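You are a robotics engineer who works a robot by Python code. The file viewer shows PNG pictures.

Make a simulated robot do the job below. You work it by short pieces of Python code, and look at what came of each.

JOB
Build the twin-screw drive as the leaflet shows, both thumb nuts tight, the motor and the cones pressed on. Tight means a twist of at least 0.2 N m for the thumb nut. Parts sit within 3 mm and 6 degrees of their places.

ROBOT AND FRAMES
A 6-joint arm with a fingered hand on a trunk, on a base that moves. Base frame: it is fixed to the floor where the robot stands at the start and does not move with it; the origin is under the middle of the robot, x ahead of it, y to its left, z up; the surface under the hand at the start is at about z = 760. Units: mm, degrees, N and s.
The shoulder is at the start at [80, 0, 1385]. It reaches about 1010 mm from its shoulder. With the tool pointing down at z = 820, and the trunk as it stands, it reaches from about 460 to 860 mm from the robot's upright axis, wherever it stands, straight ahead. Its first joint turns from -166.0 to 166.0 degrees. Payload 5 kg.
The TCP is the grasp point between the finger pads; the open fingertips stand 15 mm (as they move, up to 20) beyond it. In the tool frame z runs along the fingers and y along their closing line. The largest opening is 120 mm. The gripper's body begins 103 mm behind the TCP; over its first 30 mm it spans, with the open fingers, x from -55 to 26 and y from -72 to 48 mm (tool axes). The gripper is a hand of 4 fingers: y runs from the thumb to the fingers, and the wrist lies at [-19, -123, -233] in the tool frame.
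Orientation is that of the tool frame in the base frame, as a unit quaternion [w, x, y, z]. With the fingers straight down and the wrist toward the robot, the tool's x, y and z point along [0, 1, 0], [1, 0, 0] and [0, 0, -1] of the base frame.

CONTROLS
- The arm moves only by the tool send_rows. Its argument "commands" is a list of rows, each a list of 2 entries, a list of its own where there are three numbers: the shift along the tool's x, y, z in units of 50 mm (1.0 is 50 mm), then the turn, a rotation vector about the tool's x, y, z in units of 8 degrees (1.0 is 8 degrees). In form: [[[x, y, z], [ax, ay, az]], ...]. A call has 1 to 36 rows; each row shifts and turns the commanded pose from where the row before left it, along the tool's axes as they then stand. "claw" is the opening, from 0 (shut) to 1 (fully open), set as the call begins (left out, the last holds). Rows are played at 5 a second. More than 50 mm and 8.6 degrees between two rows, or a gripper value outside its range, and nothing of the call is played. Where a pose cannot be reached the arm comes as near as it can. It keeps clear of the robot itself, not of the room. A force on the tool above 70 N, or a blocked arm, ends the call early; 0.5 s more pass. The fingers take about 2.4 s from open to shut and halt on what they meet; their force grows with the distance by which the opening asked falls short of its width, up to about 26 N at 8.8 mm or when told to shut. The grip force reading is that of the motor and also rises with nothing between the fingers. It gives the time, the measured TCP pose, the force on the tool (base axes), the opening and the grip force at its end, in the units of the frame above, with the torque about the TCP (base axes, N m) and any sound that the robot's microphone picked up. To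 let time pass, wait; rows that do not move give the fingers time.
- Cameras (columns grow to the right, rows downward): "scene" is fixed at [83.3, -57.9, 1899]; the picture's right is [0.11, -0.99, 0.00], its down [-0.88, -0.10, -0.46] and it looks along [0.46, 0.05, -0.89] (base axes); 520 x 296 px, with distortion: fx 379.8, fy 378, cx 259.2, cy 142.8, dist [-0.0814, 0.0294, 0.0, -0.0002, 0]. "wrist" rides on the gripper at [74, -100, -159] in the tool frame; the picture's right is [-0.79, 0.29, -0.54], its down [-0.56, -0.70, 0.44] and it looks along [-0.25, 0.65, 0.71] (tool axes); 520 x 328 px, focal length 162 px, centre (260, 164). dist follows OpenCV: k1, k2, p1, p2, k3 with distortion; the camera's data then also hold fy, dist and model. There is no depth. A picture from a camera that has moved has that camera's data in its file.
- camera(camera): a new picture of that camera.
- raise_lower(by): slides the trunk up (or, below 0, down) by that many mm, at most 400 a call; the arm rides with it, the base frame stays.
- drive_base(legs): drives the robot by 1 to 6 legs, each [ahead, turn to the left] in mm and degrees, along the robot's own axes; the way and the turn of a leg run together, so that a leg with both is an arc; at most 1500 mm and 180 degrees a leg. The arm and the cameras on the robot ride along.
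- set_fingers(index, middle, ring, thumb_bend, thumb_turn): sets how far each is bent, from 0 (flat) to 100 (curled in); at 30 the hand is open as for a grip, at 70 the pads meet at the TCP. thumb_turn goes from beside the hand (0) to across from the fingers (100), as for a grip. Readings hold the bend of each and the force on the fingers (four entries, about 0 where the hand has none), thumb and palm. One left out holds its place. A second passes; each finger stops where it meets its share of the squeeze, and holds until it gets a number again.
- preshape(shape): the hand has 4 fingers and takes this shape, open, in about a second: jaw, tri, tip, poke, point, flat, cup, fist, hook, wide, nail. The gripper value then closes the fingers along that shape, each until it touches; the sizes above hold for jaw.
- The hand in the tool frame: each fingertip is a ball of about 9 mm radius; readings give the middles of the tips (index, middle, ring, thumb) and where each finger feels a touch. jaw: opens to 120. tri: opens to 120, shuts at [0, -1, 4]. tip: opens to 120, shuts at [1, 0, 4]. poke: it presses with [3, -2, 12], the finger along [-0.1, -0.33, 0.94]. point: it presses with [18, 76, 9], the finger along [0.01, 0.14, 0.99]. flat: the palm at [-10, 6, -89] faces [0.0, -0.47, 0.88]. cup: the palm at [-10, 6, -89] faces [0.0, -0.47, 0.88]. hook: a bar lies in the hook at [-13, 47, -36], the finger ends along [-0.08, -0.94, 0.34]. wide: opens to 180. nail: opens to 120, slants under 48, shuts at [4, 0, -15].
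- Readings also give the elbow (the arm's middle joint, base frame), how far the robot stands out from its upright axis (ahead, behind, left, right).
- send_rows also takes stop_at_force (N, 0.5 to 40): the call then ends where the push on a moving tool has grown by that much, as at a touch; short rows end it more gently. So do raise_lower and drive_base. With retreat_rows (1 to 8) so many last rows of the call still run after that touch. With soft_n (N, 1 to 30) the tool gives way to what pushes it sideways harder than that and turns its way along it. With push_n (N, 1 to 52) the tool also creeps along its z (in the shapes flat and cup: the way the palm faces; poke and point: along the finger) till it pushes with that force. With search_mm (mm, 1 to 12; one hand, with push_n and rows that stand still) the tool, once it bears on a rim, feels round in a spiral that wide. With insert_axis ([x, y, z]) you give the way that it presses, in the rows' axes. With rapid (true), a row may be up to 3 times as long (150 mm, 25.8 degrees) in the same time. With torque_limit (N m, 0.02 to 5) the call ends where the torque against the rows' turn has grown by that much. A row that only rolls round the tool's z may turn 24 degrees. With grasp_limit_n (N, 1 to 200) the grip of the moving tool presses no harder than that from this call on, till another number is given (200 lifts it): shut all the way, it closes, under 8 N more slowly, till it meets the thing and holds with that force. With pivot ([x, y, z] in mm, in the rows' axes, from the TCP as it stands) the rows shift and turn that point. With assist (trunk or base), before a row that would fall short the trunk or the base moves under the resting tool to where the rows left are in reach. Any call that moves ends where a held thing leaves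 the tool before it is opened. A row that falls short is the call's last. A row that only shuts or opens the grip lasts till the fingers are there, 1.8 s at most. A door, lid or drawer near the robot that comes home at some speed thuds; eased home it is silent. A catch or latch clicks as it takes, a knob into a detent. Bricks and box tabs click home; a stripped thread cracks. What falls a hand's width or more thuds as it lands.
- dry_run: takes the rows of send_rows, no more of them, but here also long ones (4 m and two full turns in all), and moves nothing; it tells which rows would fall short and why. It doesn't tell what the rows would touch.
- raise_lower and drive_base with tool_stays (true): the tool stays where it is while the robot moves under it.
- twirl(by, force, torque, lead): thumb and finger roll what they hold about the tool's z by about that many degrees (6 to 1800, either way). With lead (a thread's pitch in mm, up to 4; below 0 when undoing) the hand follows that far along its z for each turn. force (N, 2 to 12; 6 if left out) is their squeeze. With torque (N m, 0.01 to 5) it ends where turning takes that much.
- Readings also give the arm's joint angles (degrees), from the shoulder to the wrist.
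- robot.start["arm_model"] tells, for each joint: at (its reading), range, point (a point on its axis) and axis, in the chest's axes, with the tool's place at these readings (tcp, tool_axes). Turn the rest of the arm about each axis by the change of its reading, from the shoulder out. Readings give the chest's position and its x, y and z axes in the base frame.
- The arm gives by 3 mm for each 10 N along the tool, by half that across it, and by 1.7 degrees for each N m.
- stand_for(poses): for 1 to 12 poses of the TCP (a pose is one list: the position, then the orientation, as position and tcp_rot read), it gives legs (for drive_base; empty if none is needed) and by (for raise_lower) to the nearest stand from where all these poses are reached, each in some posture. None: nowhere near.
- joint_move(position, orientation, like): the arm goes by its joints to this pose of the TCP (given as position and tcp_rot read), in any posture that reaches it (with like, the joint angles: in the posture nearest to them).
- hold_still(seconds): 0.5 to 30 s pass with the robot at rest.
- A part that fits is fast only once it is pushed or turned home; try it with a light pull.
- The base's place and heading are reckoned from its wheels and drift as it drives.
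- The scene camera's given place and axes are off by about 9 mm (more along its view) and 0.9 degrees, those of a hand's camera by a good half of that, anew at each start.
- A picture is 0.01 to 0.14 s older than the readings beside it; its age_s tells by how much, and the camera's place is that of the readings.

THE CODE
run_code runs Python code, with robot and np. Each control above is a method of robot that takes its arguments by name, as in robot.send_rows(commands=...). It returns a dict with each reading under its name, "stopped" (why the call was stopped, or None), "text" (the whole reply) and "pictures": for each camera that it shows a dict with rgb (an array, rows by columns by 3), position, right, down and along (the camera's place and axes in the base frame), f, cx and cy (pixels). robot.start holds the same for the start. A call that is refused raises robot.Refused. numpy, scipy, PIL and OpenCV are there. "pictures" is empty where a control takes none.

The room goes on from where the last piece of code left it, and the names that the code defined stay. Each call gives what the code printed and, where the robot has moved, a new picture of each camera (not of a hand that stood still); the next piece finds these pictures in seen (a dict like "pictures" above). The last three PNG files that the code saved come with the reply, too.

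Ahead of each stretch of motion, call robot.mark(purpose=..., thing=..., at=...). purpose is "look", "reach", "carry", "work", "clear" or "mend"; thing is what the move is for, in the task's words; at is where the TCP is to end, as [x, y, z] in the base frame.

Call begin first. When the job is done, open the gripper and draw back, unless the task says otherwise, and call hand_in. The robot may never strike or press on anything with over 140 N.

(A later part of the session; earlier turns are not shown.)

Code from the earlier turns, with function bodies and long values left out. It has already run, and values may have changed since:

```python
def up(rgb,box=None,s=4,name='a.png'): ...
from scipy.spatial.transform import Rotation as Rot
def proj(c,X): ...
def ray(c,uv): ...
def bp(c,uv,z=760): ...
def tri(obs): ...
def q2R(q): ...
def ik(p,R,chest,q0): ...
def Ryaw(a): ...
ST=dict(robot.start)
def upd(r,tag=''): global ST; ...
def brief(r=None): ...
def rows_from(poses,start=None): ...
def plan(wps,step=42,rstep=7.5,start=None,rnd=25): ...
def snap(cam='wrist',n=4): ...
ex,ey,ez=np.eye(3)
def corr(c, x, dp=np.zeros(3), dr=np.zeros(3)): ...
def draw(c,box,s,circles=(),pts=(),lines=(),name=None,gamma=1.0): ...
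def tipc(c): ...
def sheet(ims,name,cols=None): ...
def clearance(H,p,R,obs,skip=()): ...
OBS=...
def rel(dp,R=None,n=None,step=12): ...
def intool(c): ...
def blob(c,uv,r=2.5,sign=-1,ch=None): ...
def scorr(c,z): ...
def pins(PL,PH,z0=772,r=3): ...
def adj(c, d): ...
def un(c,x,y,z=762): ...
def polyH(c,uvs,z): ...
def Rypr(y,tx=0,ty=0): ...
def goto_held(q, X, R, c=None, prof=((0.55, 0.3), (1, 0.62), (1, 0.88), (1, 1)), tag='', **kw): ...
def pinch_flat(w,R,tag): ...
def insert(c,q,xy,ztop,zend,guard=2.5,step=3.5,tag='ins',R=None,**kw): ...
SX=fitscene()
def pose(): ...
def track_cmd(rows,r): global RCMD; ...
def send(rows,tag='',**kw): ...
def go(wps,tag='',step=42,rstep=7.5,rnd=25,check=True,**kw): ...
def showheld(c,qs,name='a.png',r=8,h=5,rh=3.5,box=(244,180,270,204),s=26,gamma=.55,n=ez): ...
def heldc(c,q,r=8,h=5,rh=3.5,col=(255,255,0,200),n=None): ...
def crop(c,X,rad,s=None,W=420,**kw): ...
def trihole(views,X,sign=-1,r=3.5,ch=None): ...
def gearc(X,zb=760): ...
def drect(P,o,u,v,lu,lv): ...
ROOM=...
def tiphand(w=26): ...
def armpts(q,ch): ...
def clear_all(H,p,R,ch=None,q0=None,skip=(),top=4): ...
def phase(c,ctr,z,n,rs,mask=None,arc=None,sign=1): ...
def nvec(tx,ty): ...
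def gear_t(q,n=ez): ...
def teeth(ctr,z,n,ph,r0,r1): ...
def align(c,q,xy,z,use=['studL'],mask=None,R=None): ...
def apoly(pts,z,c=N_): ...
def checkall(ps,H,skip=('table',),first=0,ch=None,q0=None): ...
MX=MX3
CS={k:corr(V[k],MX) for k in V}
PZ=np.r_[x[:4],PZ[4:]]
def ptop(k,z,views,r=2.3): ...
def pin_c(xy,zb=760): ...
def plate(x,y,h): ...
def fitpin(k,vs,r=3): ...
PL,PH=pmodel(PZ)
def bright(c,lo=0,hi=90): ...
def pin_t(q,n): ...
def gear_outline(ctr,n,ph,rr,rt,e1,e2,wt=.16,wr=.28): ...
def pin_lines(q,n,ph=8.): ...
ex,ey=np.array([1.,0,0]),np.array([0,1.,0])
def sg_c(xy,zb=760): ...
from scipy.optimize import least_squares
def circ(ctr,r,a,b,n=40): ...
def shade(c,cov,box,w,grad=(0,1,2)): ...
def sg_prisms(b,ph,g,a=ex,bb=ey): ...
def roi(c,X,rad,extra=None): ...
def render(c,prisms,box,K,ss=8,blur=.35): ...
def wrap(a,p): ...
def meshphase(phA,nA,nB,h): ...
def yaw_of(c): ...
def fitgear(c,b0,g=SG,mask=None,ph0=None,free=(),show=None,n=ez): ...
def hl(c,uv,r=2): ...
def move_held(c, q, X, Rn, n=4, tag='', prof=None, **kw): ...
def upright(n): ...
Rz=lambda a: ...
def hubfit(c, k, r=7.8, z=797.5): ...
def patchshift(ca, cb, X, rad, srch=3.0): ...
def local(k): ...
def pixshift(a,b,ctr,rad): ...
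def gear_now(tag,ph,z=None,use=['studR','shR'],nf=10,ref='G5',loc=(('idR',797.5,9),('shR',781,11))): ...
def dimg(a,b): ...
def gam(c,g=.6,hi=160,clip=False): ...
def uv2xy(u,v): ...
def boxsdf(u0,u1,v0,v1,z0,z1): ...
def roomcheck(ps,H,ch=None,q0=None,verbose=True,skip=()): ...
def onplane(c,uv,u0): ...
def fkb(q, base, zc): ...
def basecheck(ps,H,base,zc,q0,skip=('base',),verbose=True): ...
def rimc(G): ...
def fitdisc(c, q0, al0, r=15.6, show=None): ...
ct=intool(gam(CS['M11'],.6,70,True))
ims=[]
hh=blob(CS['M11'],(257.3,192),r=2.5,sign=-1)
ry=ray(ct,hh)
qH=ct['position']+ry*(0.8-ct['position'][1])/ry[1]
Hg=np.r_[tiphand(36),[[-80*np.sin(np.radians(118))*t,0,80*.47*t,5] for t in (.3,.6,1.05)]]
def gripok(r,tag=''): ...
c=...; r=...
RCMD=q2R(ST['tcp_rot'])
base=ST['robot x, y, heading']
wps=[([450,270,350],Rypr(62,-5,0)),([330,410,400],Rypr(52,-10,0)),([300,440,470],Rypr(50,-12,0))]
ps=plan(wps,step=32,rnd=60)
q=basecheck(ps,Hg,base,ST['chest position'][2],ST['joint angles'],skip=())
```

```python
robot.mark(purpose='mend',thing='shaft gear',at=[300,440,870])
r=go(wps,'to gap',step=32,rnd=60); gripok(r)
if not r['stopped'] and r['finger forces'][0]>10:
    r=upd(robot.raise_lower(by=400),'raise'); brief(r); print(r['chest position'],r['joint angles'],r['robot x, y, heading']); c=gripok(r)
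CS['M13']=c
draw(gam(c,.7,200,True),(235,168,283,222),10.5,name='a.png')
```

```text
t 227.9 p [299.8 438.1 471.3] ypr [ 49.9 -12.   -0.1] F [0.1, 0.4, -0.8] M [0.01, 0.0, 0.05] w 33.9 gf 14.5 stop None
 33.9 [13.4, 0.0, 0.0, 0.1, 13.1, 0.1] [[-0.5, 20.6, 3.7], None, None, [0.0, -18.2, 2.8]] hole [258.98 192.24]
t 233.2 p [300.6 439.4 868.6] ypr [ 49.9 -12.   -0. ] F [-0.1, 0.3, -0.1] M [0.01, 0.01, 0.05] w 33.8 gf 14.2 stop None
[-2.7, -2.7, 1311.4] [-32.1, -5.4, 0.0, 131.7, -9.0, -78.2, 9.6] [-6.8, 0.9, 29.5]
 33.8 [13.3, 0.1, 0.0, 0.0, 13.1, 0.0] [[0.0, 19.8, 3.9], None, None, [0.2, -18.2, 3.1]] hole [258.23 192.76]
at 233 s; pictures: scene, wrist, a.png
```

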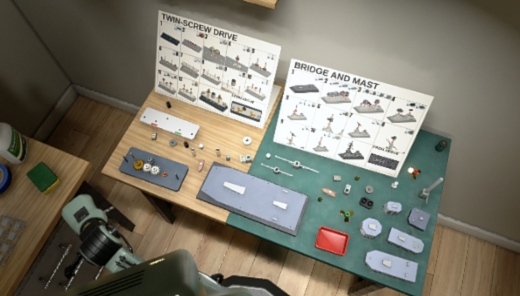

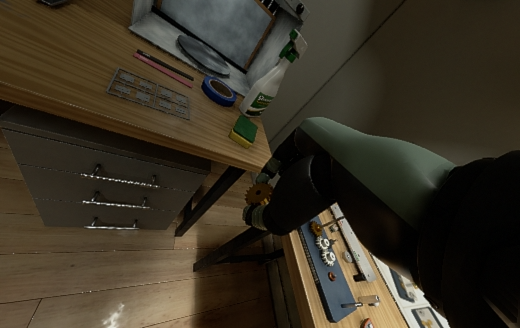

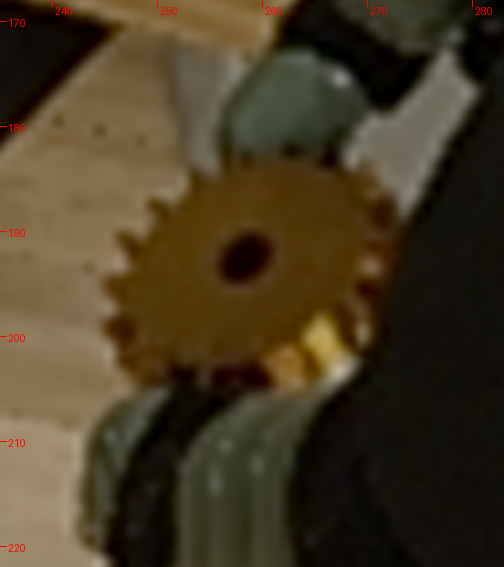

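```python
c=corr(snap(n=8),MX); CS['M13']=c
known={k:np.r_[PL[k],PH[k]] for k in('idL','idR','shR','studR')}
draw(gam(c,.7,220,True),(280,200,400,328),7.5,circles=pins(PL,PH)+[(np.r_[OBS[k][0],OBS[k][1],OBS[k][3]],OBS[k][2]) for k in('sl1','sp2','nut1')],name='a.png')
```

```text
at 233 s; pictures: a.png
```

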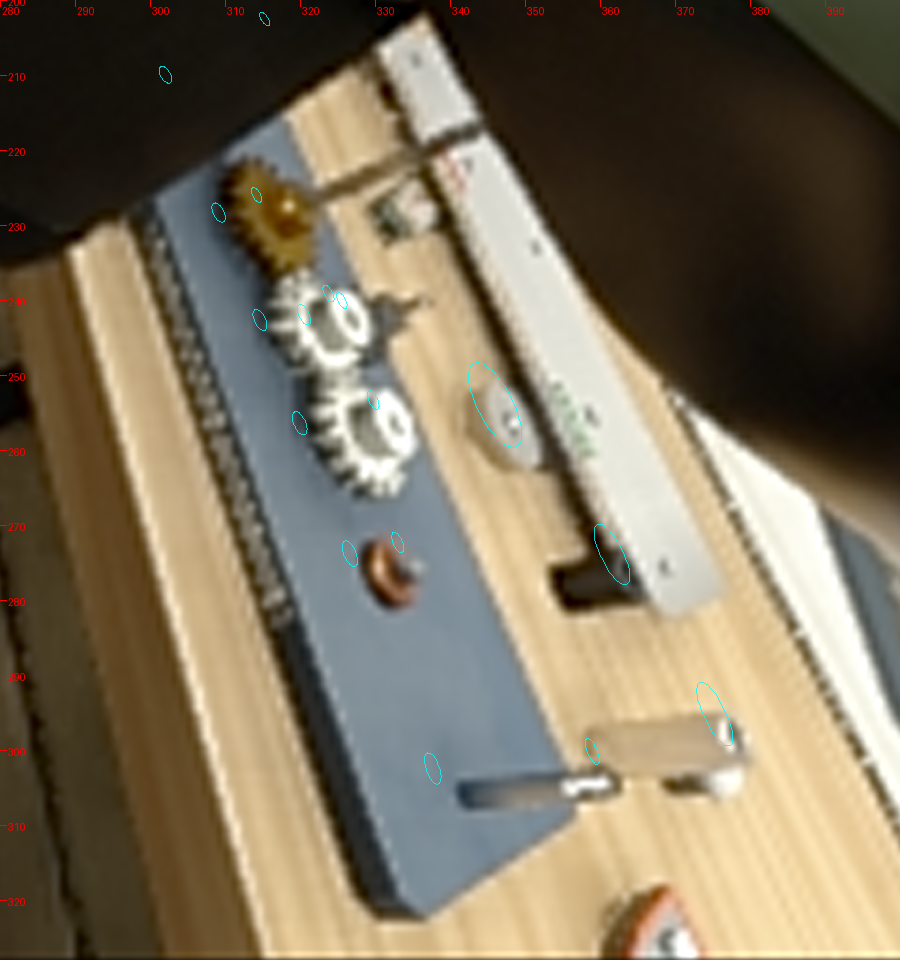

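```python
pts=[(np.r_[PL['idL'],797.5],(327.2,242.8)),(np.r_[PL['idR'],797.5],(332.3,256.7)),(np.r_[PL['shR'],787.5],(335.5,275.7)),(np.r_[PL['studR'],815],(362,304.5)),([613.4,288.5,772],(348,256.3)),([700.2,326,776],(351.5,233)),([662,274,776],(358.7,255.3)),([649.7,229.7,776],(368.5,275.5))]
def xform(c,o):
    M=Rz(o[2]); t=np.array([o[0],o[1],0]); k=dict(c)
    for n_ in('position','tcp'): k[n_]=M@c[n_]+t
    for n_ in('right','down','along','Rt'): k[n_]=M@c[n_]
    return k
s_=least_squares(lambda o:np.concatenate([proj(xform(c,o),np.array(X,float))-u for X,u in pts]+[[o[2]*1.]]),[0,0,0]); print(s_.x,s_.fun.round(1))
ODO=s_.x.copy()
_upd0=upd; _snap0=snap
def upd(r,tag=''):
    global ST
    if 'position' in r and 'odo' not in r:
        M=Rz(ODO[2]); t=np.array([ODO[0],ODO[1],0]); r['odo']=dict(position=r['position'],tcp_rot=r['tcp_rot'],chest=r['chest position'],base=r['robot x, y, heading'],ODO=ODO.copy())
        r['position']=(M@r['position']+t).round(2).tolist(); r['chest position']=(M@r['chest position']+t).round(1).tolist()
        qq=Rot.from_matrix(M@q2R(r['tcp_rot'])).as_quat(); r['tcp_rot']=[qq[3],qq[0],qq[1],qq[2]]
        b_=r['robot x, y, heading']; r['robot x, y, heading']=[*(M@[b_[0],b_[1],0]+t)[:2].round(1),round(b_[2]+ODO[2],2)]
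    return _upd0(r,tag)
def snap(cam='wrist',n=4):
    c=_snap0(cam,n)
    if cam=='wrist':
        M=Rz(ODO[2]); c['position']=M@np.array(c['position'])+[ODO[0],ODO[1],0]
        for k in('right','down','along'): c[k]=M@np.array(c[k])
    return c
def set_odo(o):
    # a new estimate of the drift: re-express the last reading
    global ODO,ST,RCMD
    old=ST.get('odo'); RCMD=Rz(o[2]-(old['ODO'][2] if old else 0))@RCMD; ODO=np.array(o,float); r=dict(ST)
    if old: r.update({'position':old['position'],'tcp_rot':old['tcp_rot'],'chest position':old['chest'],'robot x, y, heading':old['base']}); del r['odo']
    upd(r,'odo')
set_odo(ODO); brief(); print(ST['robot x, y, heading'],ST['chest position'])
c=corr(snap(n=4),MX); print([ (proj(c,np.array(X,float))-u).round(1) for X,u in pts])
```

```text
[-2.65496421  6.78514213  0.09926834] [-0.8 -0.5  0.2 -0.   0.4  0.2  0.3 -0.1  0.2  0.3 -0.4 -0.3 -0.   0.2
  0.1  0.1  0.1]
t 233.2 p [297.18 446.71 868.6 ] ypr [ 50. -12.  -0.] F [-0.1, 0.3, -0.1] M [0.01, 0.01, 0.05] w 33.8 gf 14.2 stop None
[np.float64(-9.5), np.float64(7.7), np.float64(29.6)] [-5.4, 4.1, 1311.4]
[array([-0.8, -0.5]), array([ 0.2, -0. ]), array([0.4, 0.2]), array([ 0.3, -0.1]), array([0.2, 0.3]), array([-0.4, -0.3]), array([-0. ,  0.2]), array([0.1, 0.1])]
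at 233 s; pictures: none, as the robot has not moved
```

```python
OBS['slab']=([np.array(p,float) for p in ((474,-176),(350,-142),(431,176),(560,143))],777)
OBS['deck']=([np.array(p,float) for p in ((469,-165),(361,-135),(418,122),(450,153),(539,141))],794)
OBS['ridge']=([np.array(p,float) for p in ((475,95),(490,93),(475,25),(450,30))],806)
OBS['ridge2']=([np.array(p,float) for p in ((428,-60),(442,-62),(435,-105),(418,-103))],804)
OBS['wcoll']=(657,45,16,772); OBS['sbox']=(586,97,9,778); OBS['brack']=(586,40,24,792); OBS['dome2']=(610,-32,9,783)
OBS['boat2']=([np.array(p,float) for p in ((528,184),(568,170),(570,188))],772); OBS['box2']=(632,357,14,778)
OBS['yard2']=([np.array(p,float) for p in ((572,-12),(578,-14),(548,-116),(542,-114))],783)
OBS['plate']=([PZ[:2]+s*np.array([np.cos(np.radians(77.2)),np.sin(np.radians(77.2))])+t*np.array([np.sin(np.radians(77.2)),-np.cos(np.radians(77.2))]) for s,t in((107,54),(107,-38),(-107,-38),(-107,54))],775.3)
for k in('sh2','g2'): OBS.pop(k,None)
def BASE(): return ST['robot x, y, heading'],ST['chest position']
def ikw(p,R,q0,ch=None):
    b_,c_=BASE(); c_=np.array(c_ if ch is None else ch,float); Rb=Rz(b_[2])
    return ik(Rb.T@(np.array(p,float)-c_),Rb.T@R,np.zeros(3),q0)
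def clear_all(H,p,R,ch=None,q0=None,skip=(),top=4):
    b_,c_=BASE(); c_=np.array(c_ if ch is None else ch,float); Rb=Rz(b_[2])
    q,e=ikw(p,R,ST['joint angles'] if q0 is None else q0,c_); A=armpts(q,np.zeros(3)); A[:,:3]=A[:,:3]@Rb.T+c_
    S=np.r_[np.c_[H[:,:3]@R.T+p,H[:,3]],A]
    out=clearance(S,np.zeros(3),np.eye(3),OBS,skip)+[(round(float((f(S[:,:3])-S[:,3]).min()),1),k) for k,f in ROOM.items()]
    return sorted(out)[:top],q,e
al=np.radians(120); dd=np.array([-np.sin(al),0,-np.cos(al)])
Hh=tiphand(50); Hh=Hh[np.linalg.norm(Hh[:,:3]-[74,-100,-159],axis=1)>25]; Hh=np.r_[Hh,[[78,-110,-170,20]],[[*(dd*t),4] for t in (30,50,70,86)]]
res=[]
for x in range(640,731,15):
  for y in range(80,231,15):
    gcl=clearance(np.array([[x,y,765,20.]]),np.zeros(3),np.eye(3),OBS,('table',))[0][0]
    if gcl<22 or ROOM['leaf1'](np.array([[x,y,770.]]))[0]<45: continue
    for yaw in range(-60,166,10):
      for tx in (0,8):
        R=Rypr(yaw,0,0)@Rot.from_euler('y',-56,degrees=True).as_matrix(); R=Rot.from_rotvec(np.radians(tx)*Ryaw(yaw)[:,0]).as_matrix()@R
        p=np.array([x,y,771.])-R@[0,0,3]; S=np.c_[Hh[:,:3]@R.T+p,Hh[:,3]]
        cl=sorted(clearance(S,np.zeros(3),np.eye(3),OBS,('table',))[:1]+[(float((f(S[:,:3])-S[:,3]).min()),k) for k,f in ROOM.items()])[0]
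        if cl[0]>10: res.append((round(cl[0]),cl[1],x,y,yaw,tx,gcl))
for t in sorted(res,reverse=True)[:22]:
    R=Rot.from_rotvec(np.radians(t[5])*Ryaw(t[4])[:,0]).as_matrix()@Rypr(t[4],0,-56); p=np.array([t[2],t[3],773.])
    cl,q,e=clear_all(Hh,p,R,q0=[15,10,0,80,np.clip(t[4]-55,-60,60),-60,-t[4]],skip=('table',),top=3); print(t,cl,q.round(),round(e),'cam z',round((p+R@[78,-110,-170])[2]-20))
```

```text
(19, 'leaf1', 685, 125, 20, 8, 48.8) [(17.6, 'leaf1'), (17.6, 'stand1'), (19.3, 'sl2')] [  4.  19.   0.  77. -51. -65.  -9.] 0 cam z 798
(18, 'top', 685, 140, 20, 8, 49.5) [(19.0, 'top'), (20.8, 'dome'), (21.5, 'leaf1')] [  3.  20.   0.  75. -52. -66.  -8.] 0 cam z 798
(18, 'brack', 655, 110, -30, 8, 29.0) [(16.5, 'sl2'), (17.3, 'brack'), (18.8, 'leaf1')] [  5.  55.   0.  12. -55. -90.  43.] 2 cam z 798
(17, 'dome', 685, 140, 10, 8, 49.5) [(17.3, 'leaf1'), (17.3, 'stand1'), (18.1, 'dome')] [  2.  26.   0.  66. -56. -73.   2.] 0 cam z 798
(17, 'dome', 670, 125, 0, 8, 45.0) [(17.3, 'sl2'), (18.1, 'dome'), (21.3, 'top')] [  2.  29.   0.  62. -58. -81.   9.] 0 cam z 798
(16, 'dome', 670, 125, -10, 8, 45.0) [(16.7, 'dome'), (18.2, 'leaf1'), (19.0, 'stand1')] [  2.  36.   0.  49. -58. -86.  19.] 0 cam z 798
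(15, 'sl2', 670, 110, 0, 8, 30.3) [(14.1, 'sl2'), (19.7, 'leaf1'), (19.7, 'stand1')] [  3.  27.   0.  64. -57. -80.   8.] 0 cam z 798
(15, 'leaf1', 670, 110, -10, 8, 30.3) [(14.8, 'leaf1'), (15.9, 'stand1'), (19.0, 'sl2')] [  3.  34.   0.  51. -58. -86.  17.] 0 cam z 798
(15, 'dome', 670, 110, -10, 0, 30.3) [(15.7, 'nut1'), (15.9, 'dome'), (17.2, 'sl2')] [  2.  31.   0.  54. -64. -84.  24.] 0 cam z 783
(14, 'sl2', 685, 110, 20, 8, 34.8) [(13.8, 'leaf1'), (13.8, 'stand1'), (14.6, 'sl2')] [  6.  18.   0.  78. -50. -65. -11.] 0 cam z 798
(14, 'leaf1', 700, 170, 30, 8, 23.8) [(12.9, 'leaf1'), (15.8, 'top'), (17.9, 'stand1')] [  3.  19.   0.  76. -48. -59. -15.] 0 cam z 798
(14, 'leaf1', 685, 140, 0, 8, 49.5) [(13.5, 'leaf1'), (13.5, 'stand1'), (17.8, 'dome')] [  1.  33.   0.  55. -58. -80.  12.] 0 cam z 798
(14, 'leaf1', 685, 125, 10, 8, 48.8) [(13.8, 'leaf1'), (13.8, 'stand1'), (21.0, 'top')] [  3.  25.   0.  68. -55. -73.   1.] 0 cam z 798
(13, 'wcoll', 640, 110, -60, 0, 26.4) [(11.4, 'wcoll'), (14.7, 'brack'), (15.1, 'sbox')] [   8.   57.    0.   12.  -47. -102.   64.] 43 cam z 783
(13, 'sl2', 670, 125, 10, 8, 45.0) [(12.3, 'sl2'), (20.0, 'top'), (21.7, 'gearR')] [  2.  22.   0.  72. -55. -74.  -0.] 0 cam z 798
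(13, 'sl2', 655, 110, -20, 8, 29.0) [(11.1, 'sl2'), (19.2, 'dome'), (20.9, 'wcoll')] [  4.  40.   0.  42. -58. -92.  26.] 0 cam z 798
(13, 'plate', 685, 125, 0, 0, 48.8) [(13.0, 'leaf1'), (13.4, 'stand1'), (13.7, 'plate')] [  2.  28.   0.  60. -63. -76.  17.] 0 cam z 783
(13, 'leaf1', 670, 125, -20, 8, 45.0) [(13.2, 'leaf1'), (15.5, 'stand1'), (17.7, 'dome')] [  3.  47.   0.  29. -57. -89.  32.] 0 cam z 798
(13, 'leaf1', 655, 110, -40, 8, 29.0) [(13.4, 'brack'), (14.4, 'leaf1'), (18.2, 'stand1')] [  6.  56.   0.  12. -51. -93.  48.] 19 cam z 798
(13, 'dome', 670, 140, 10, 8, 49.7) [(14.2, 'gearR'), (14.3, 'dome'), (17.0, 'pinions')] [  1.  24.   0.  70. -56. -75.   1.] 0 cam z 798
(12, 'leaf1', 700, 155, 20, 8, 37.7) [(11.0, 'leaf1'), (11.0, 'stand1'), (20.3, 'top')] [  2.  23.   0.  70. -53. -66.  -6.] 0 cam z 798
(12, 'leaf1', 685, 155, -10, 8, 34.6) [(12.4, 'leaf1'), (13.7, 'stand1'), (14.9, 'dome')] [  0.  43.   0.  35. -59. -84.  25.] 0 cam z 798
at 233 s; pictures: none, as the robot has not moved
```

```python
def Rlean(yaw,th,tx): return Rot.from_rotvec(np.radians(tx)*Ryaw(yaw)[:,0]).as_matrix()@Rypr(yaw,0,-th)
Hc=tiphand(36); Hc=Hc[np.linalg.norm(Hc[:,:3]-[74,-100,-159],axis=1)>25]; Hc=np.r_[Hc,[[78,-110,-170,20]],[[*(dd*t),4] for t in (30,50,70,86)]]
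for x,y,yaw in ((683,137,16),(683,137,20),(686,140,18),(680,130,12),(684,132,18),(688,145,22)):
    R=Rlean(yaw,56,3); print(x,y,yaw,clear_all(Hh,np.array([x,y,772.]),R,q0=[3,20,0,75,-52,-66,-8],skip=('table',),top=4)[0])
SP=np.array([684,138.]); Rs=Rlean(19,56,3); p0,R0=pose()
wps=[([350,380,905],Rypr(45,-10,0)),([470,220,910],Rypr(35,-5,-5)),([620,150,885],Rlean(24,32,0)),([*(SP-[4,0]),850],Rlean(19,52,3)),([*(SP-[2,0]),805],Rs)]
ps=plan(wps,step=32,rstep=5.5,rnd=35); checkall(ps,Hc)
print(robot.dry_run(commands=rows_from(ps))['text'][:200])
```

```text
683 137 16 [(12.8, 'plate'), (14.3, 'teethR'), (15.2, 'dome'), (16.5, 'gearR')]
683 137 20 [(12.3, 'shR'), (12.8, 'plate'), (17.2, 'dome'), (18.9, 'teethR')]
686 140 18 [(12.8, 'plate'), (15.1, 'teethR'), (15.2, 'dome'), (15.2, 'shR')]
680 130 12 [(12.8, 'plate'), (16.2, 'teethR'), (16.3, 'dome'), (18.8, 'gearR')]
684 132 18 [(12.8, 'plate'), (15.9, 'shR'), (18.7, 'dome'), (19.6, 'leaf1')]
688 145 22 [(11.7, 'shR'), (12.8, 'plate'), (15.1, 'dome'), (17.3, 'teethR')]
ik 0.0 j6 96 n 22 plate:119 plate:108 plate:101 plate:94 studR:82 studR:62 studR:53 studR:59 studR:74 deck:76 deck:77 sl2:75 sl2:77 sl1:82 sl2:77 sl2:70 sl2:65 sl2:62 sl2:61 sl2:51 sl2:39 studR:32
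every row is in reach
fingertips at the last pose, as now bent (base frame): [[710.0, 134.0, 804.0], [667.0, 177.0, 855.0], [668.0, 171.0, 879.0], [661.0, 118.0, 807.0]]
at 233 s; pictures: scene, wrist
```

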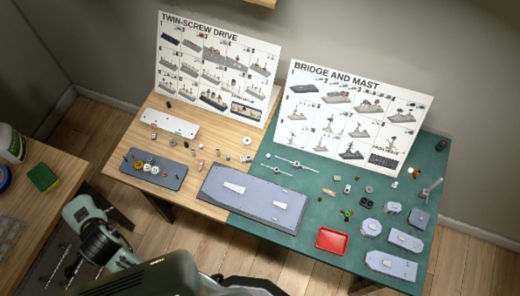

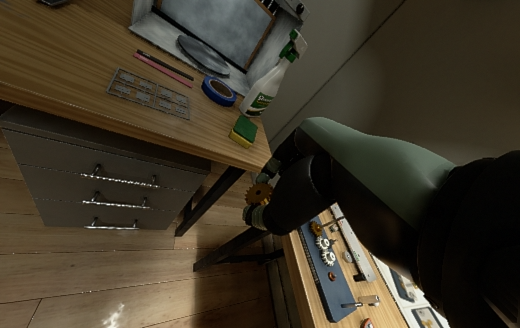

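```python
SP=np.array([685,133.]); Rs=Rlean(17,56,4)
wps=[([350,380,905],Rypr(45,-10,0)),([470,220,910],Rypr(35,-5,-5)),([620,150,885],Rlean(24,32,0)),([*(SP-[4,0]),850],Rlean(17,52,4)),([*(SP-[2,0]),815],Rs)]
robot.mark(purpose='mend',thing='shaft gear',at=[685,133,772])
r=go(wps,'carry lying gear',step=32,rstep=5.5,rnd=35); c=gripok(r); c=corr(snap(n=8),MX); CS['M14']=c
up(gam(c,.8,255,True)['rgb'],(0,0,520,328),2.4,'a.png')
ct=intool(gam(c,.7,220,True)); ims=[]
hh=blob(c,hh,r=2.5,sign=-1); ry=ray(ct,hh); qH=ct['position']+ry*(0.8-ct['position'][1])/ry[1]; print(hh,qH)
for al in (115,125,135,145):
    dd=np.array([-np.sin(np.radians(al)),0,-np.cos(np.radians(al))])
    ims.append(draw(ct,(238,173,280,212),12,[(qH,15.6,dd,(0,255,0,200)),(qH,19.5,dd),(qH+8*dd,19.5,dd,(255,255,0,200))]))
sheet(ims,'b.png',cols=2)
s=scorr(snap('scene'),SX); up(s['rgb'],(110,80,290,200),5.6,'c.png')
```

```text
t 237.9 p [684.03 131.78 817.4 ] ypr [ 17.    4.1 -56. ] F [-0.3, -0.2, -1.1] M [0.02, 0.04, -0.01] w 33.9 gf 13.2 stop None
 33.9 [13.5, 0.0, 0.0, 0.0, 12.9, 0.1] [[0.2, 20.8, 3.8], None, None, [-0.6, -17.8, 2.0]] hole [259.02 192.95]
[259.01028471 192.95235736] [ 1.75950616  0.8        -3.73842979]
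at 238 s; pictures: scene, wrist, a.png, b.png, c.png
```

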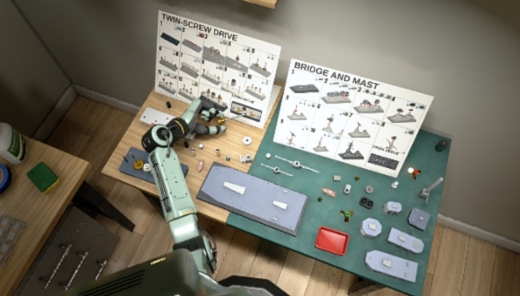

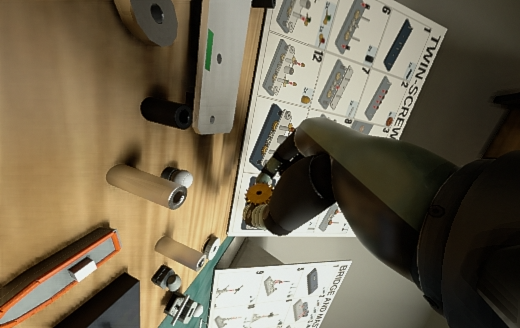

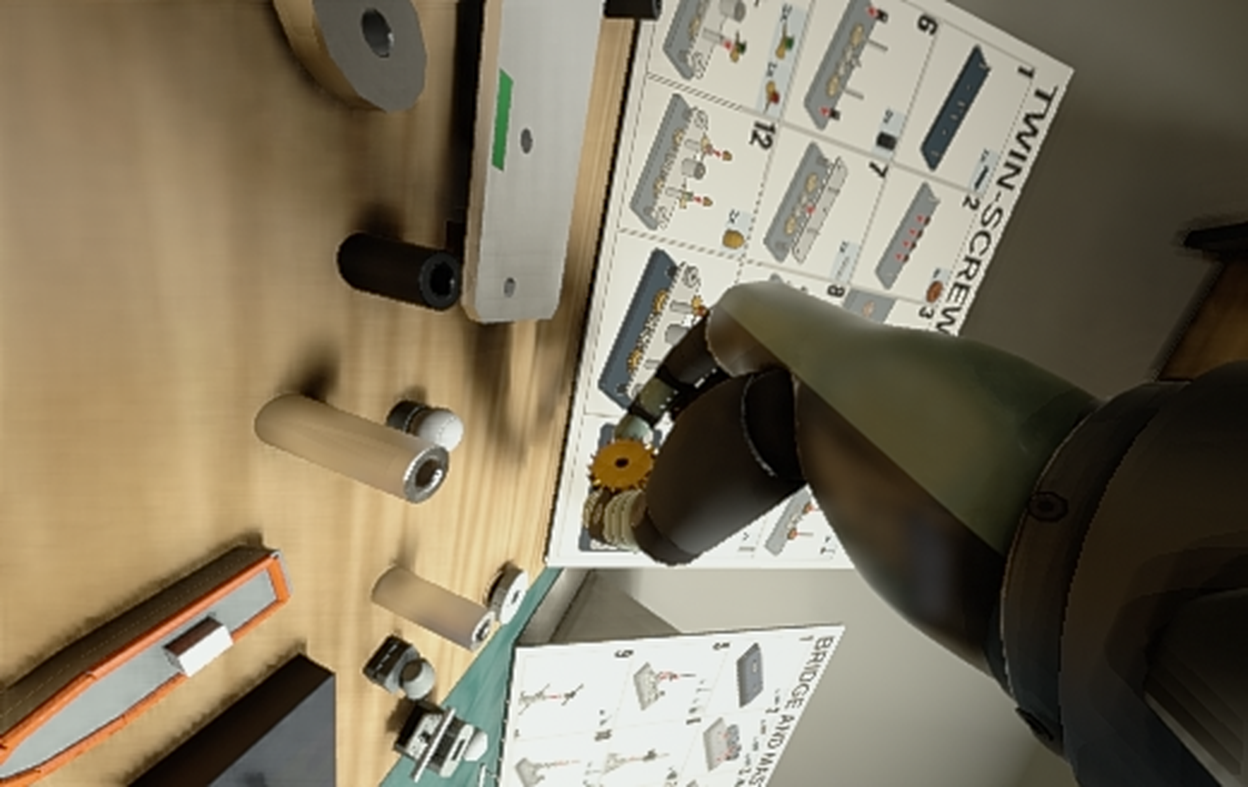

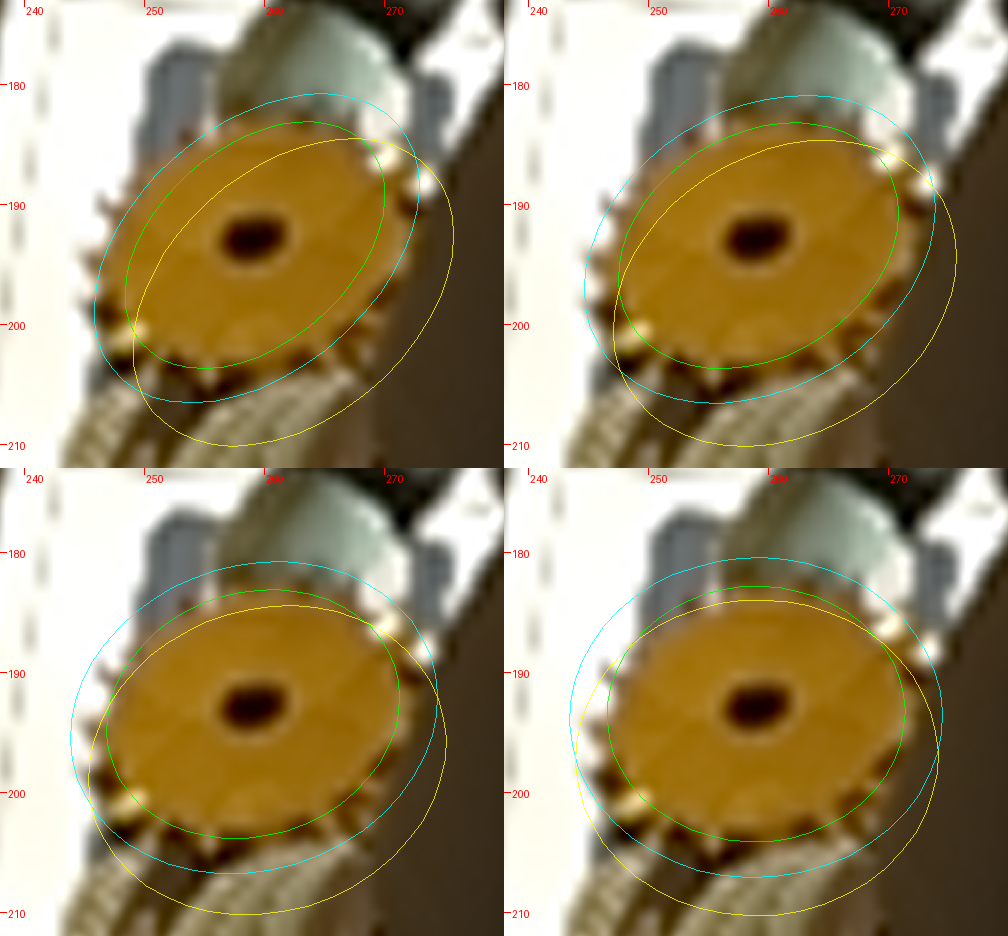

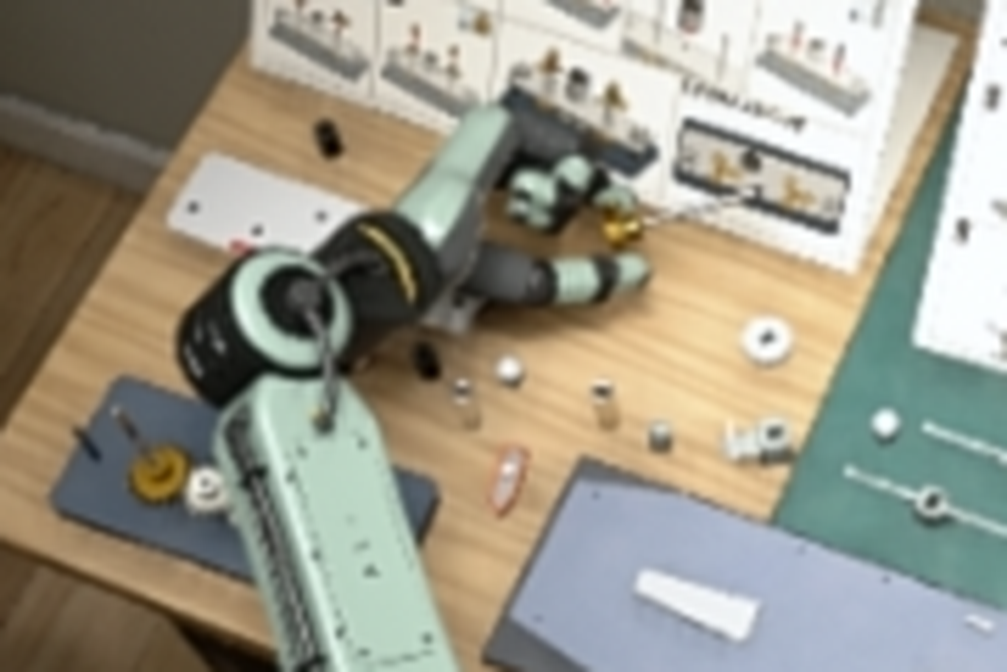

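```python
al=np.radians(132); dd=np.array([-np.sin(al),0,-np.cos(al)])
Hc=tiphand(36); Hc=Hc[np.linalg.norm(Hc[:,:3]-[74,-100,-159],axis=1)>25]; Hc=np.r_[Hc,[[78,-110,-170,20]],[[*(dd*t),4] for t in (30,50,70,86)]]
p0,R0=pose(); Hn=Hc[:-4]
for P in ([686,124,778],[682,138,772]): print(clear_all(Hc if P[2]>775 else Hn,np.array(P,float),R0,skip=('table',),top=5)[0])
ps=[(np.array([686-1.5,124,z])*t+p0*(1-t)*[1,1,0]+[0,0,z*(1-t)],R0) for t,z in ((.4,808),(.8,798),(1,790),(1,785),(1,781),(1,778),(1,775),(1,772))]
r=send(rows_from(ps),'touch rim',stop_at_force=2.5); c=gripok(r); CS['M15']=c
s=scorr(snap('scene'),SX); up(s['rgb'],(150,90,270,190),8,'c.png')
```

```text
[(19.7, 'leaf1'), (20.7, 'plate'), (22.9, 'stand1'), (24.8, 'sl2'), (26.3, 'shR')]
[(14.7, 'plate'), (15.3, 'teethR'), (15.7, 'shR'), (15.8, 'dome'), (16.8, 'gearR')]
t 240.6 p [683.54 123.67 777.2 ] ypr [ 17.    4.1 -56. ] F [0.1, -0.5, 0.9] M [0.0, -0.04, 0.01] w 33.9 gf 14.5 stop stopped in row 8: the force on the tool changed by as much as was asked; the commanded pose now lies on the row's line, as far along as the tool got
 33.9 [13.7, 0.0, 0.0, 0.1, 12.9, 0.0] [[-0.1, 20.1, 3.9], None, None, [-1.3, -16.5, 2.5]] hole [259.57 193.29]
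at 241 s; pictures: scene, wrist, c.png
```

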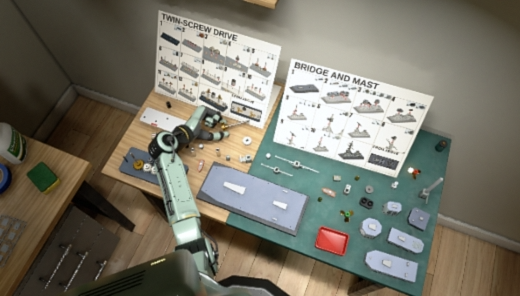

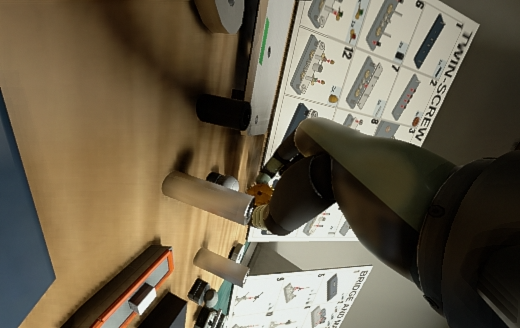

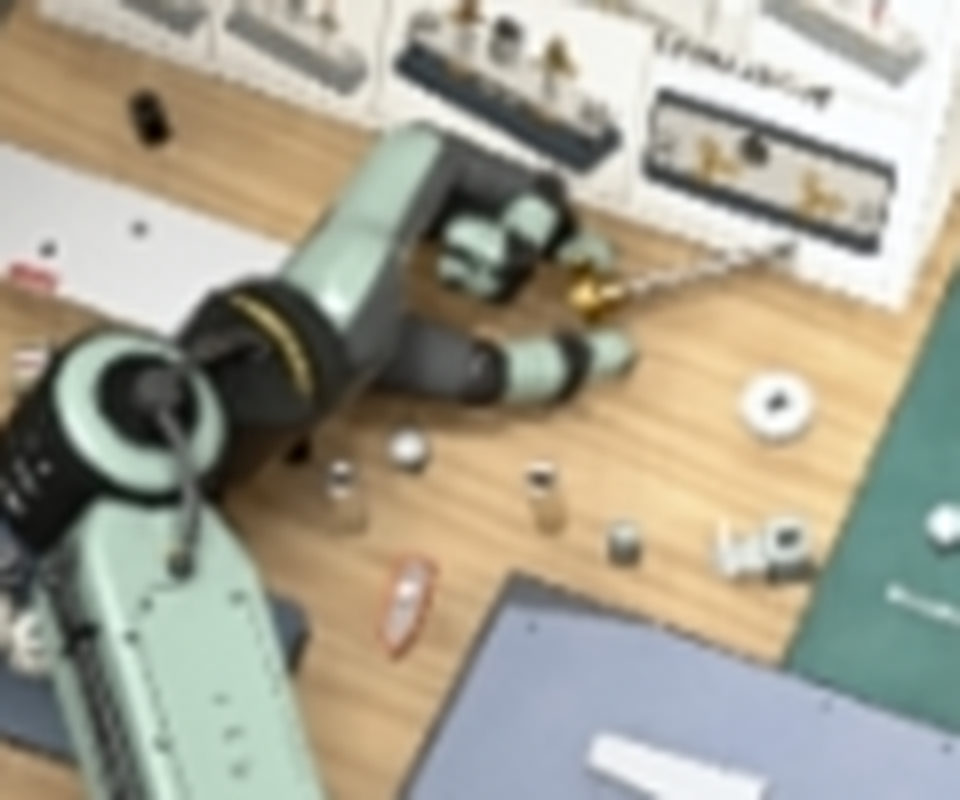

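```python
p0,R0=pose(); back=np.array([np.cos(np.radians(107)),np.sin(np.radians(107)),0])
def hg(be): be=np.radians(be); return (15.9*np.cos(be)-5.9*np.sin(be))*back+(15.9*np.sin(be)+5.9*np.cos(be))*ez
b0=80; ps=[(p0,R0)]+[(p0+hg(be)-hg(b0),R0) for be in (74,67,60,53,46,39,32,26)]
print(np.round([p-p0 for p,_ in ps],1))
robot.mark(purpose='mend',thing='shaft gear',at=[680,138,772])
r=send(rows_from(ps),'roll up',push_n=4,insert_axis=(R0.T@-ez).round(4).tolist()); print(r['text'][-400:]); print(r['finger forces'],r.get('touch'))
c=corr(snap(n=6),MX); CS['M16']=c
draw(gam(c,.7,220,True),(220,150,310,235),10,name='a.png')
s=scorr(snap('scene'),SX); up(s['rgb'],(150,90,270,190),8,'c.png')
```

```text
[[ 0.   0.   0. ]
 [-0.5  1.7  0.2]
 [-1.1  3.7  0.3]
 [-1.7  5.6  0. ]
 [-2.3  7.6 -0.4]
 [-2.9  9.4 -1.1]
 [-3.4 11.2 -2.1]
 [-3.9 12.8 -3.3]
 [-4.3 14.1 -4.4]]
t 242.7 p [678.82 138.17 773.2 ] ypr [ 17.    4.1 -56.1] F [-0.3, -0.4, 3.4] M [-0.01, -0.07, -0.04] w 33.9 gf 13.7 stop None
3.0]]
joint angles: [2.2, 19.3, 0.0, 75.4, -55.4, -66.4, -1.5]
elbow: [218.7, 113.2, 937.4]
joints allow a turn about the tool's z of: [60.0, -100.0]
trunk travel left (down, up): [-590.0, 250.0]
robot x, y, heading: [-6.8, 0.9, 29.5]
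stands out: [736.0, 296.0, 338.0, 338.0]
chest position: [-3.0, -3.0, 1311.4]
chest axes: [[0.8698, 0.4934, 0.0003], [-0.4934, 0.8698, 0.0], [-0.0002, -0.0001, 1.0]]
[14.4, 0.1, 0.0, 0.0, 12.5, 0.1] [[1.5, 21.5, 4.4], None, None, [1.0, -18.3, 3.0]]
at 243 s; pictures: scene, wrist, a.png, c.png
```

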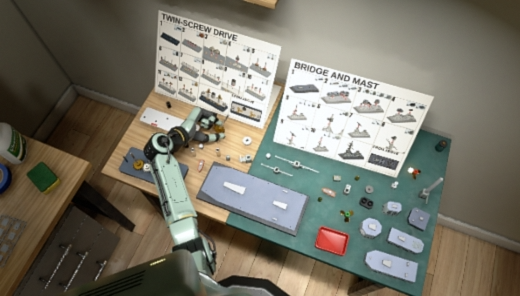

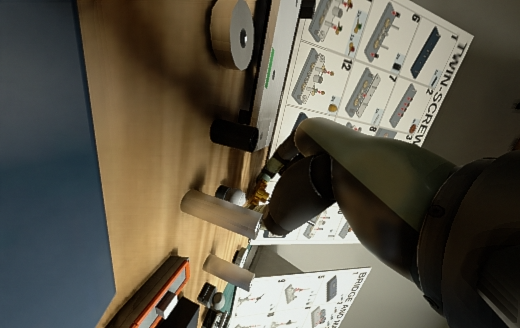

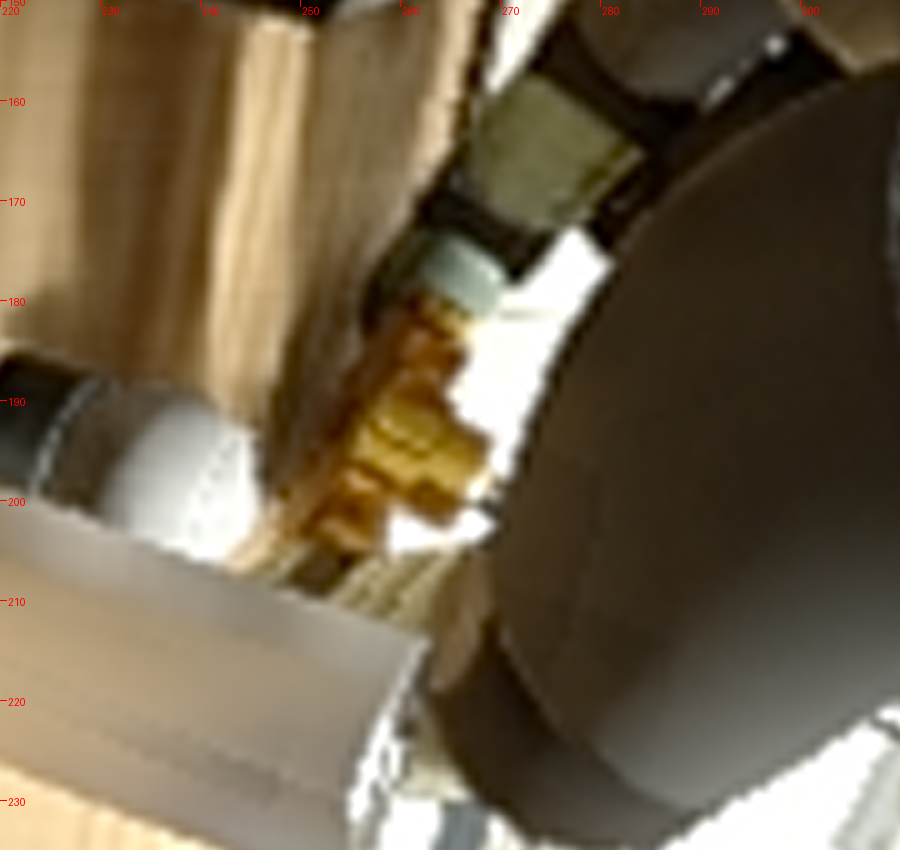

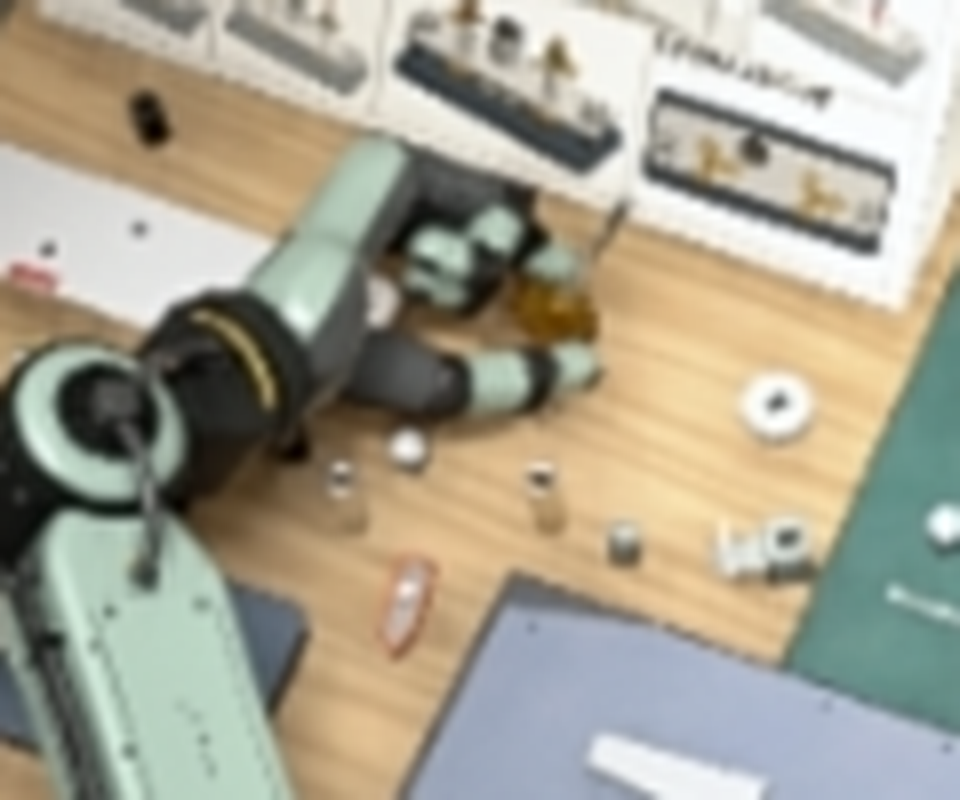

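```python
p0,R0=pose()
r=send(rows_from([(p0+[0,0,1.],R0)]*3),'open',claw=50/120); print(r['finger forces'],r.get('touch'))
import time; time.sleep(1.)
c=corr(snap(n=6),MX); CS['M17']=c
draw(gam(c,.7,220,True),(220,150,310,235),10,name='a.png')
s=scorr(snap('scene'),SX); CS['S_M17']=s; up(s['rgb'],(150,90,270,190),8,'c.png')
```

```text
t 243.8 p [678.62 138.27 773.4 ] ypr [ 17.1   4.  -56. ] F [-0.7, -0.2, 1.3] M [0.02, -0.05, 0.0] w 45.2 gf 0.0 stop None
[1.3, 0.0, 0.0, 0.1, 0.0, 0.1] [[3.8, 35.2, 15.2], None, None, None]
at 244 s; pictures: scene, wrist, a.png, c.png
```

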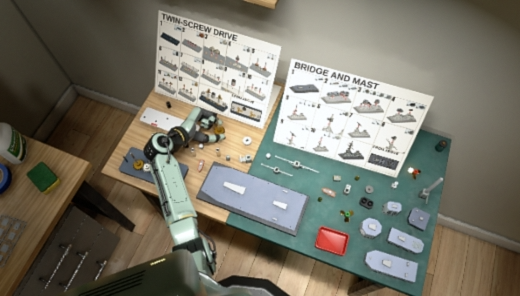

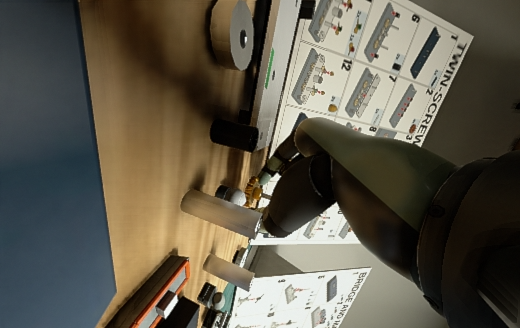

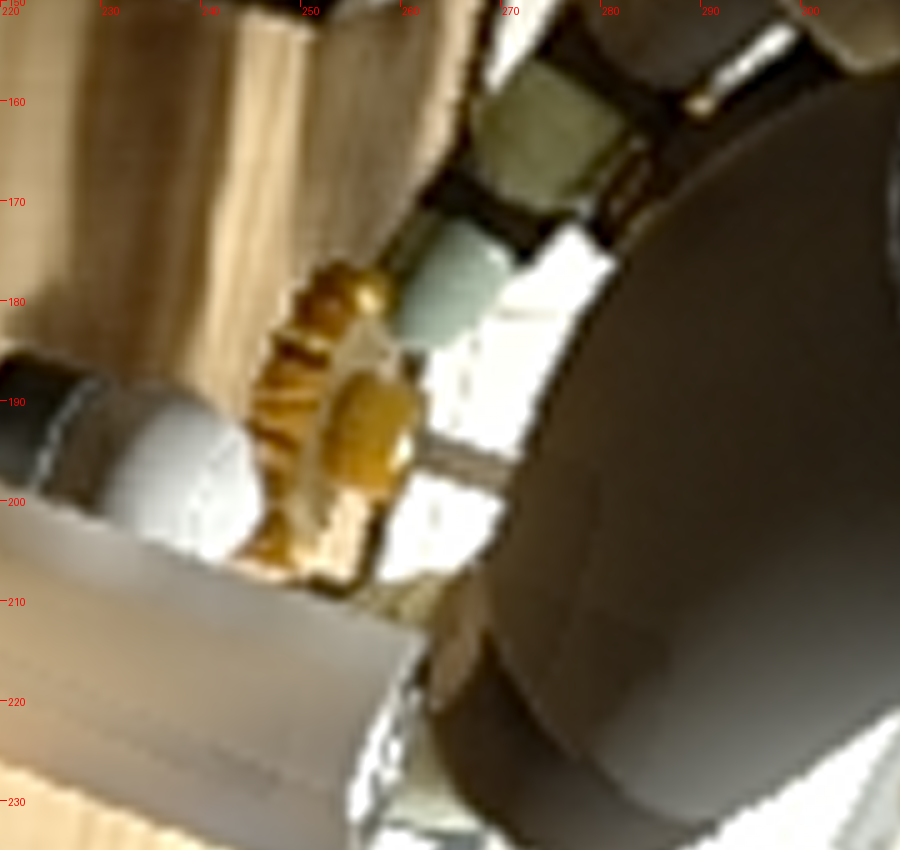

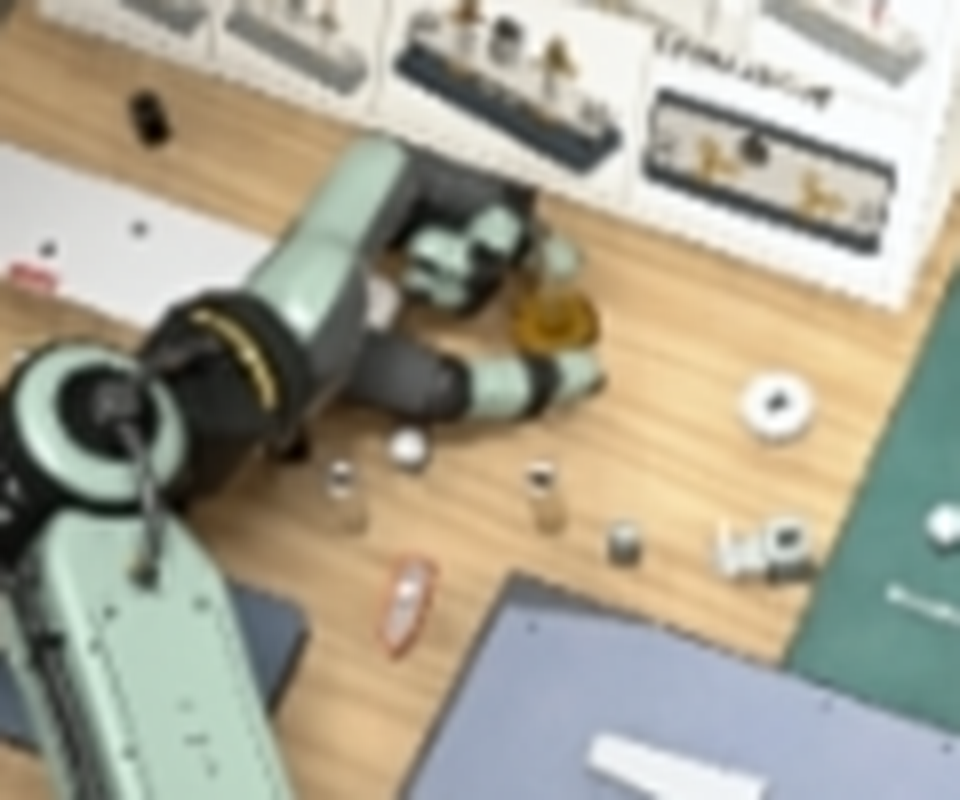

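```python
s=CS['S_M17']; c=CS['M17']
X,res=tri([(s,(219.5,130.2)),(c,(253.5,192.3))]); print(X,res,bp(s,(219.5,130.2),767))
p0,R0=pose(); guess=p0+R0@[0,.8,3]+back*6; print(guess)
g3=np.array([(X[0]+guess[0])/2,(X[1]+guess[1])/2])
OBS['sh2']=(g3[0],g3[1],3,853); OBS['g2']=(g3[0],g3[1],19.5,768)
R=Rypr(80,0,0); t=g3-R[:2,:2]@[.6,-.8]
wps=[(p0+back*6+[0,0,22],R0),(p0+back*10+[0,0,66],Rlean(20,52,3)),([*(t+back[:2]*4),872],Rlean(35,30,1)),([*t,880],Rlean(65,6,0)),([*t,873],R)]
ps=plan(wps,step=30,rstep=7.5,rnd=10); checkall(ps,tiphand(48))
print([clear_all(tiphand(48),p,R_,skip=[k for k in OBS if k!='sh2'],top=1)[0][0] for p,R_ in ps])
```

```text
[679.83997783 141.06647637 766.87911972] [array([0.13, 0.21]), array([ 0.46, -0.47])] [680.55276676 141.60526534 767.        ]
[678.24342393 141.82825711 771.67039385]
ik 0.0 j6 103 n 15 sh2:5 sh2:12 sh2:17 sh2:18 sh2:19 sh2:21 sh2:23 sh2:23 sh2:24 sh2:25 sh2:25 sh2:26 sh2:24 sh2:23 sh2:22
[(5.4, 'sh2'), (12.9, 'sh2'), (17.3, 'sh2'), (18.3, 'sh2'), (19.2, 'sh2'), (21.2, 'sh2'), (23.5, 'sh2'), (23.9, 'sh2'), (24.5, 'sh2'), (25.1, 'sh2'), (25.9, 'sh2'), (26.4, 'sh2'), (24.7, 'sh2'), (23.4, 'sh2'), (22.9, 'sh2')]
at 244 s; pictures: none, as the robot has not moved
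```

```python
robot.mark(purpose='mend',thing='shaft gear',at=[680,141,832])
r=go(wps,'rise',step=30,rnd=10)
c=corr(snap(n=6),MX); CS['J1']=c; print(c['tcp'])
mk2=np.zeros((328,520),bool); mk2[:,237:]=True
fs=[fitgear(c,np.r_[g3,760]+d_,mask=mk2) for d_ in ([.6,.4,0],[-.6,-.4,0])]; b=np.mean([f[0] for f in fs],0); ph=fs[0][1]; print(b,ph,fs[1][1])
crop(c,[*g3,800],48,W=800,gamma=.8,circles=[(b+[0,0,90],3)]+tipc(c),lines=[gear_outline(b+[0,0,6],18,ph,15.65,19.5,ex,ey,.05,.18)],name='a.png')
print(OBS['sl2'],OBS['dome'])
draw(gam(c,.8,255,True),(120,40,280,260),4.5,circles=pins(PL,PH)+[(np.r_[OBS[k][0],OBS[k][1],OBS[k][3]],OBS[k][2]) for k in('sl1','sl2','sp2','nut1','dome')],name='b.png')
```

```text
t 247.3 p [679.81 141.67 873.4 ] ypr [80.   0.   0.1] F [0.5, 0.0, -0.7] M [0.01, 0.01, -0.03] w 51.1 gf 0.0 stop None
[680.44408469 142.60944853 872.78009745]
[680.07611661 141.57733745 760.        ] 12.913308950686016 12.91115078069458
(590.2, 129.4, 7, 800) (611, 191.3, 8.5, 781)
at 247 s; pictures: scene, wrist, a.png, b.png
```

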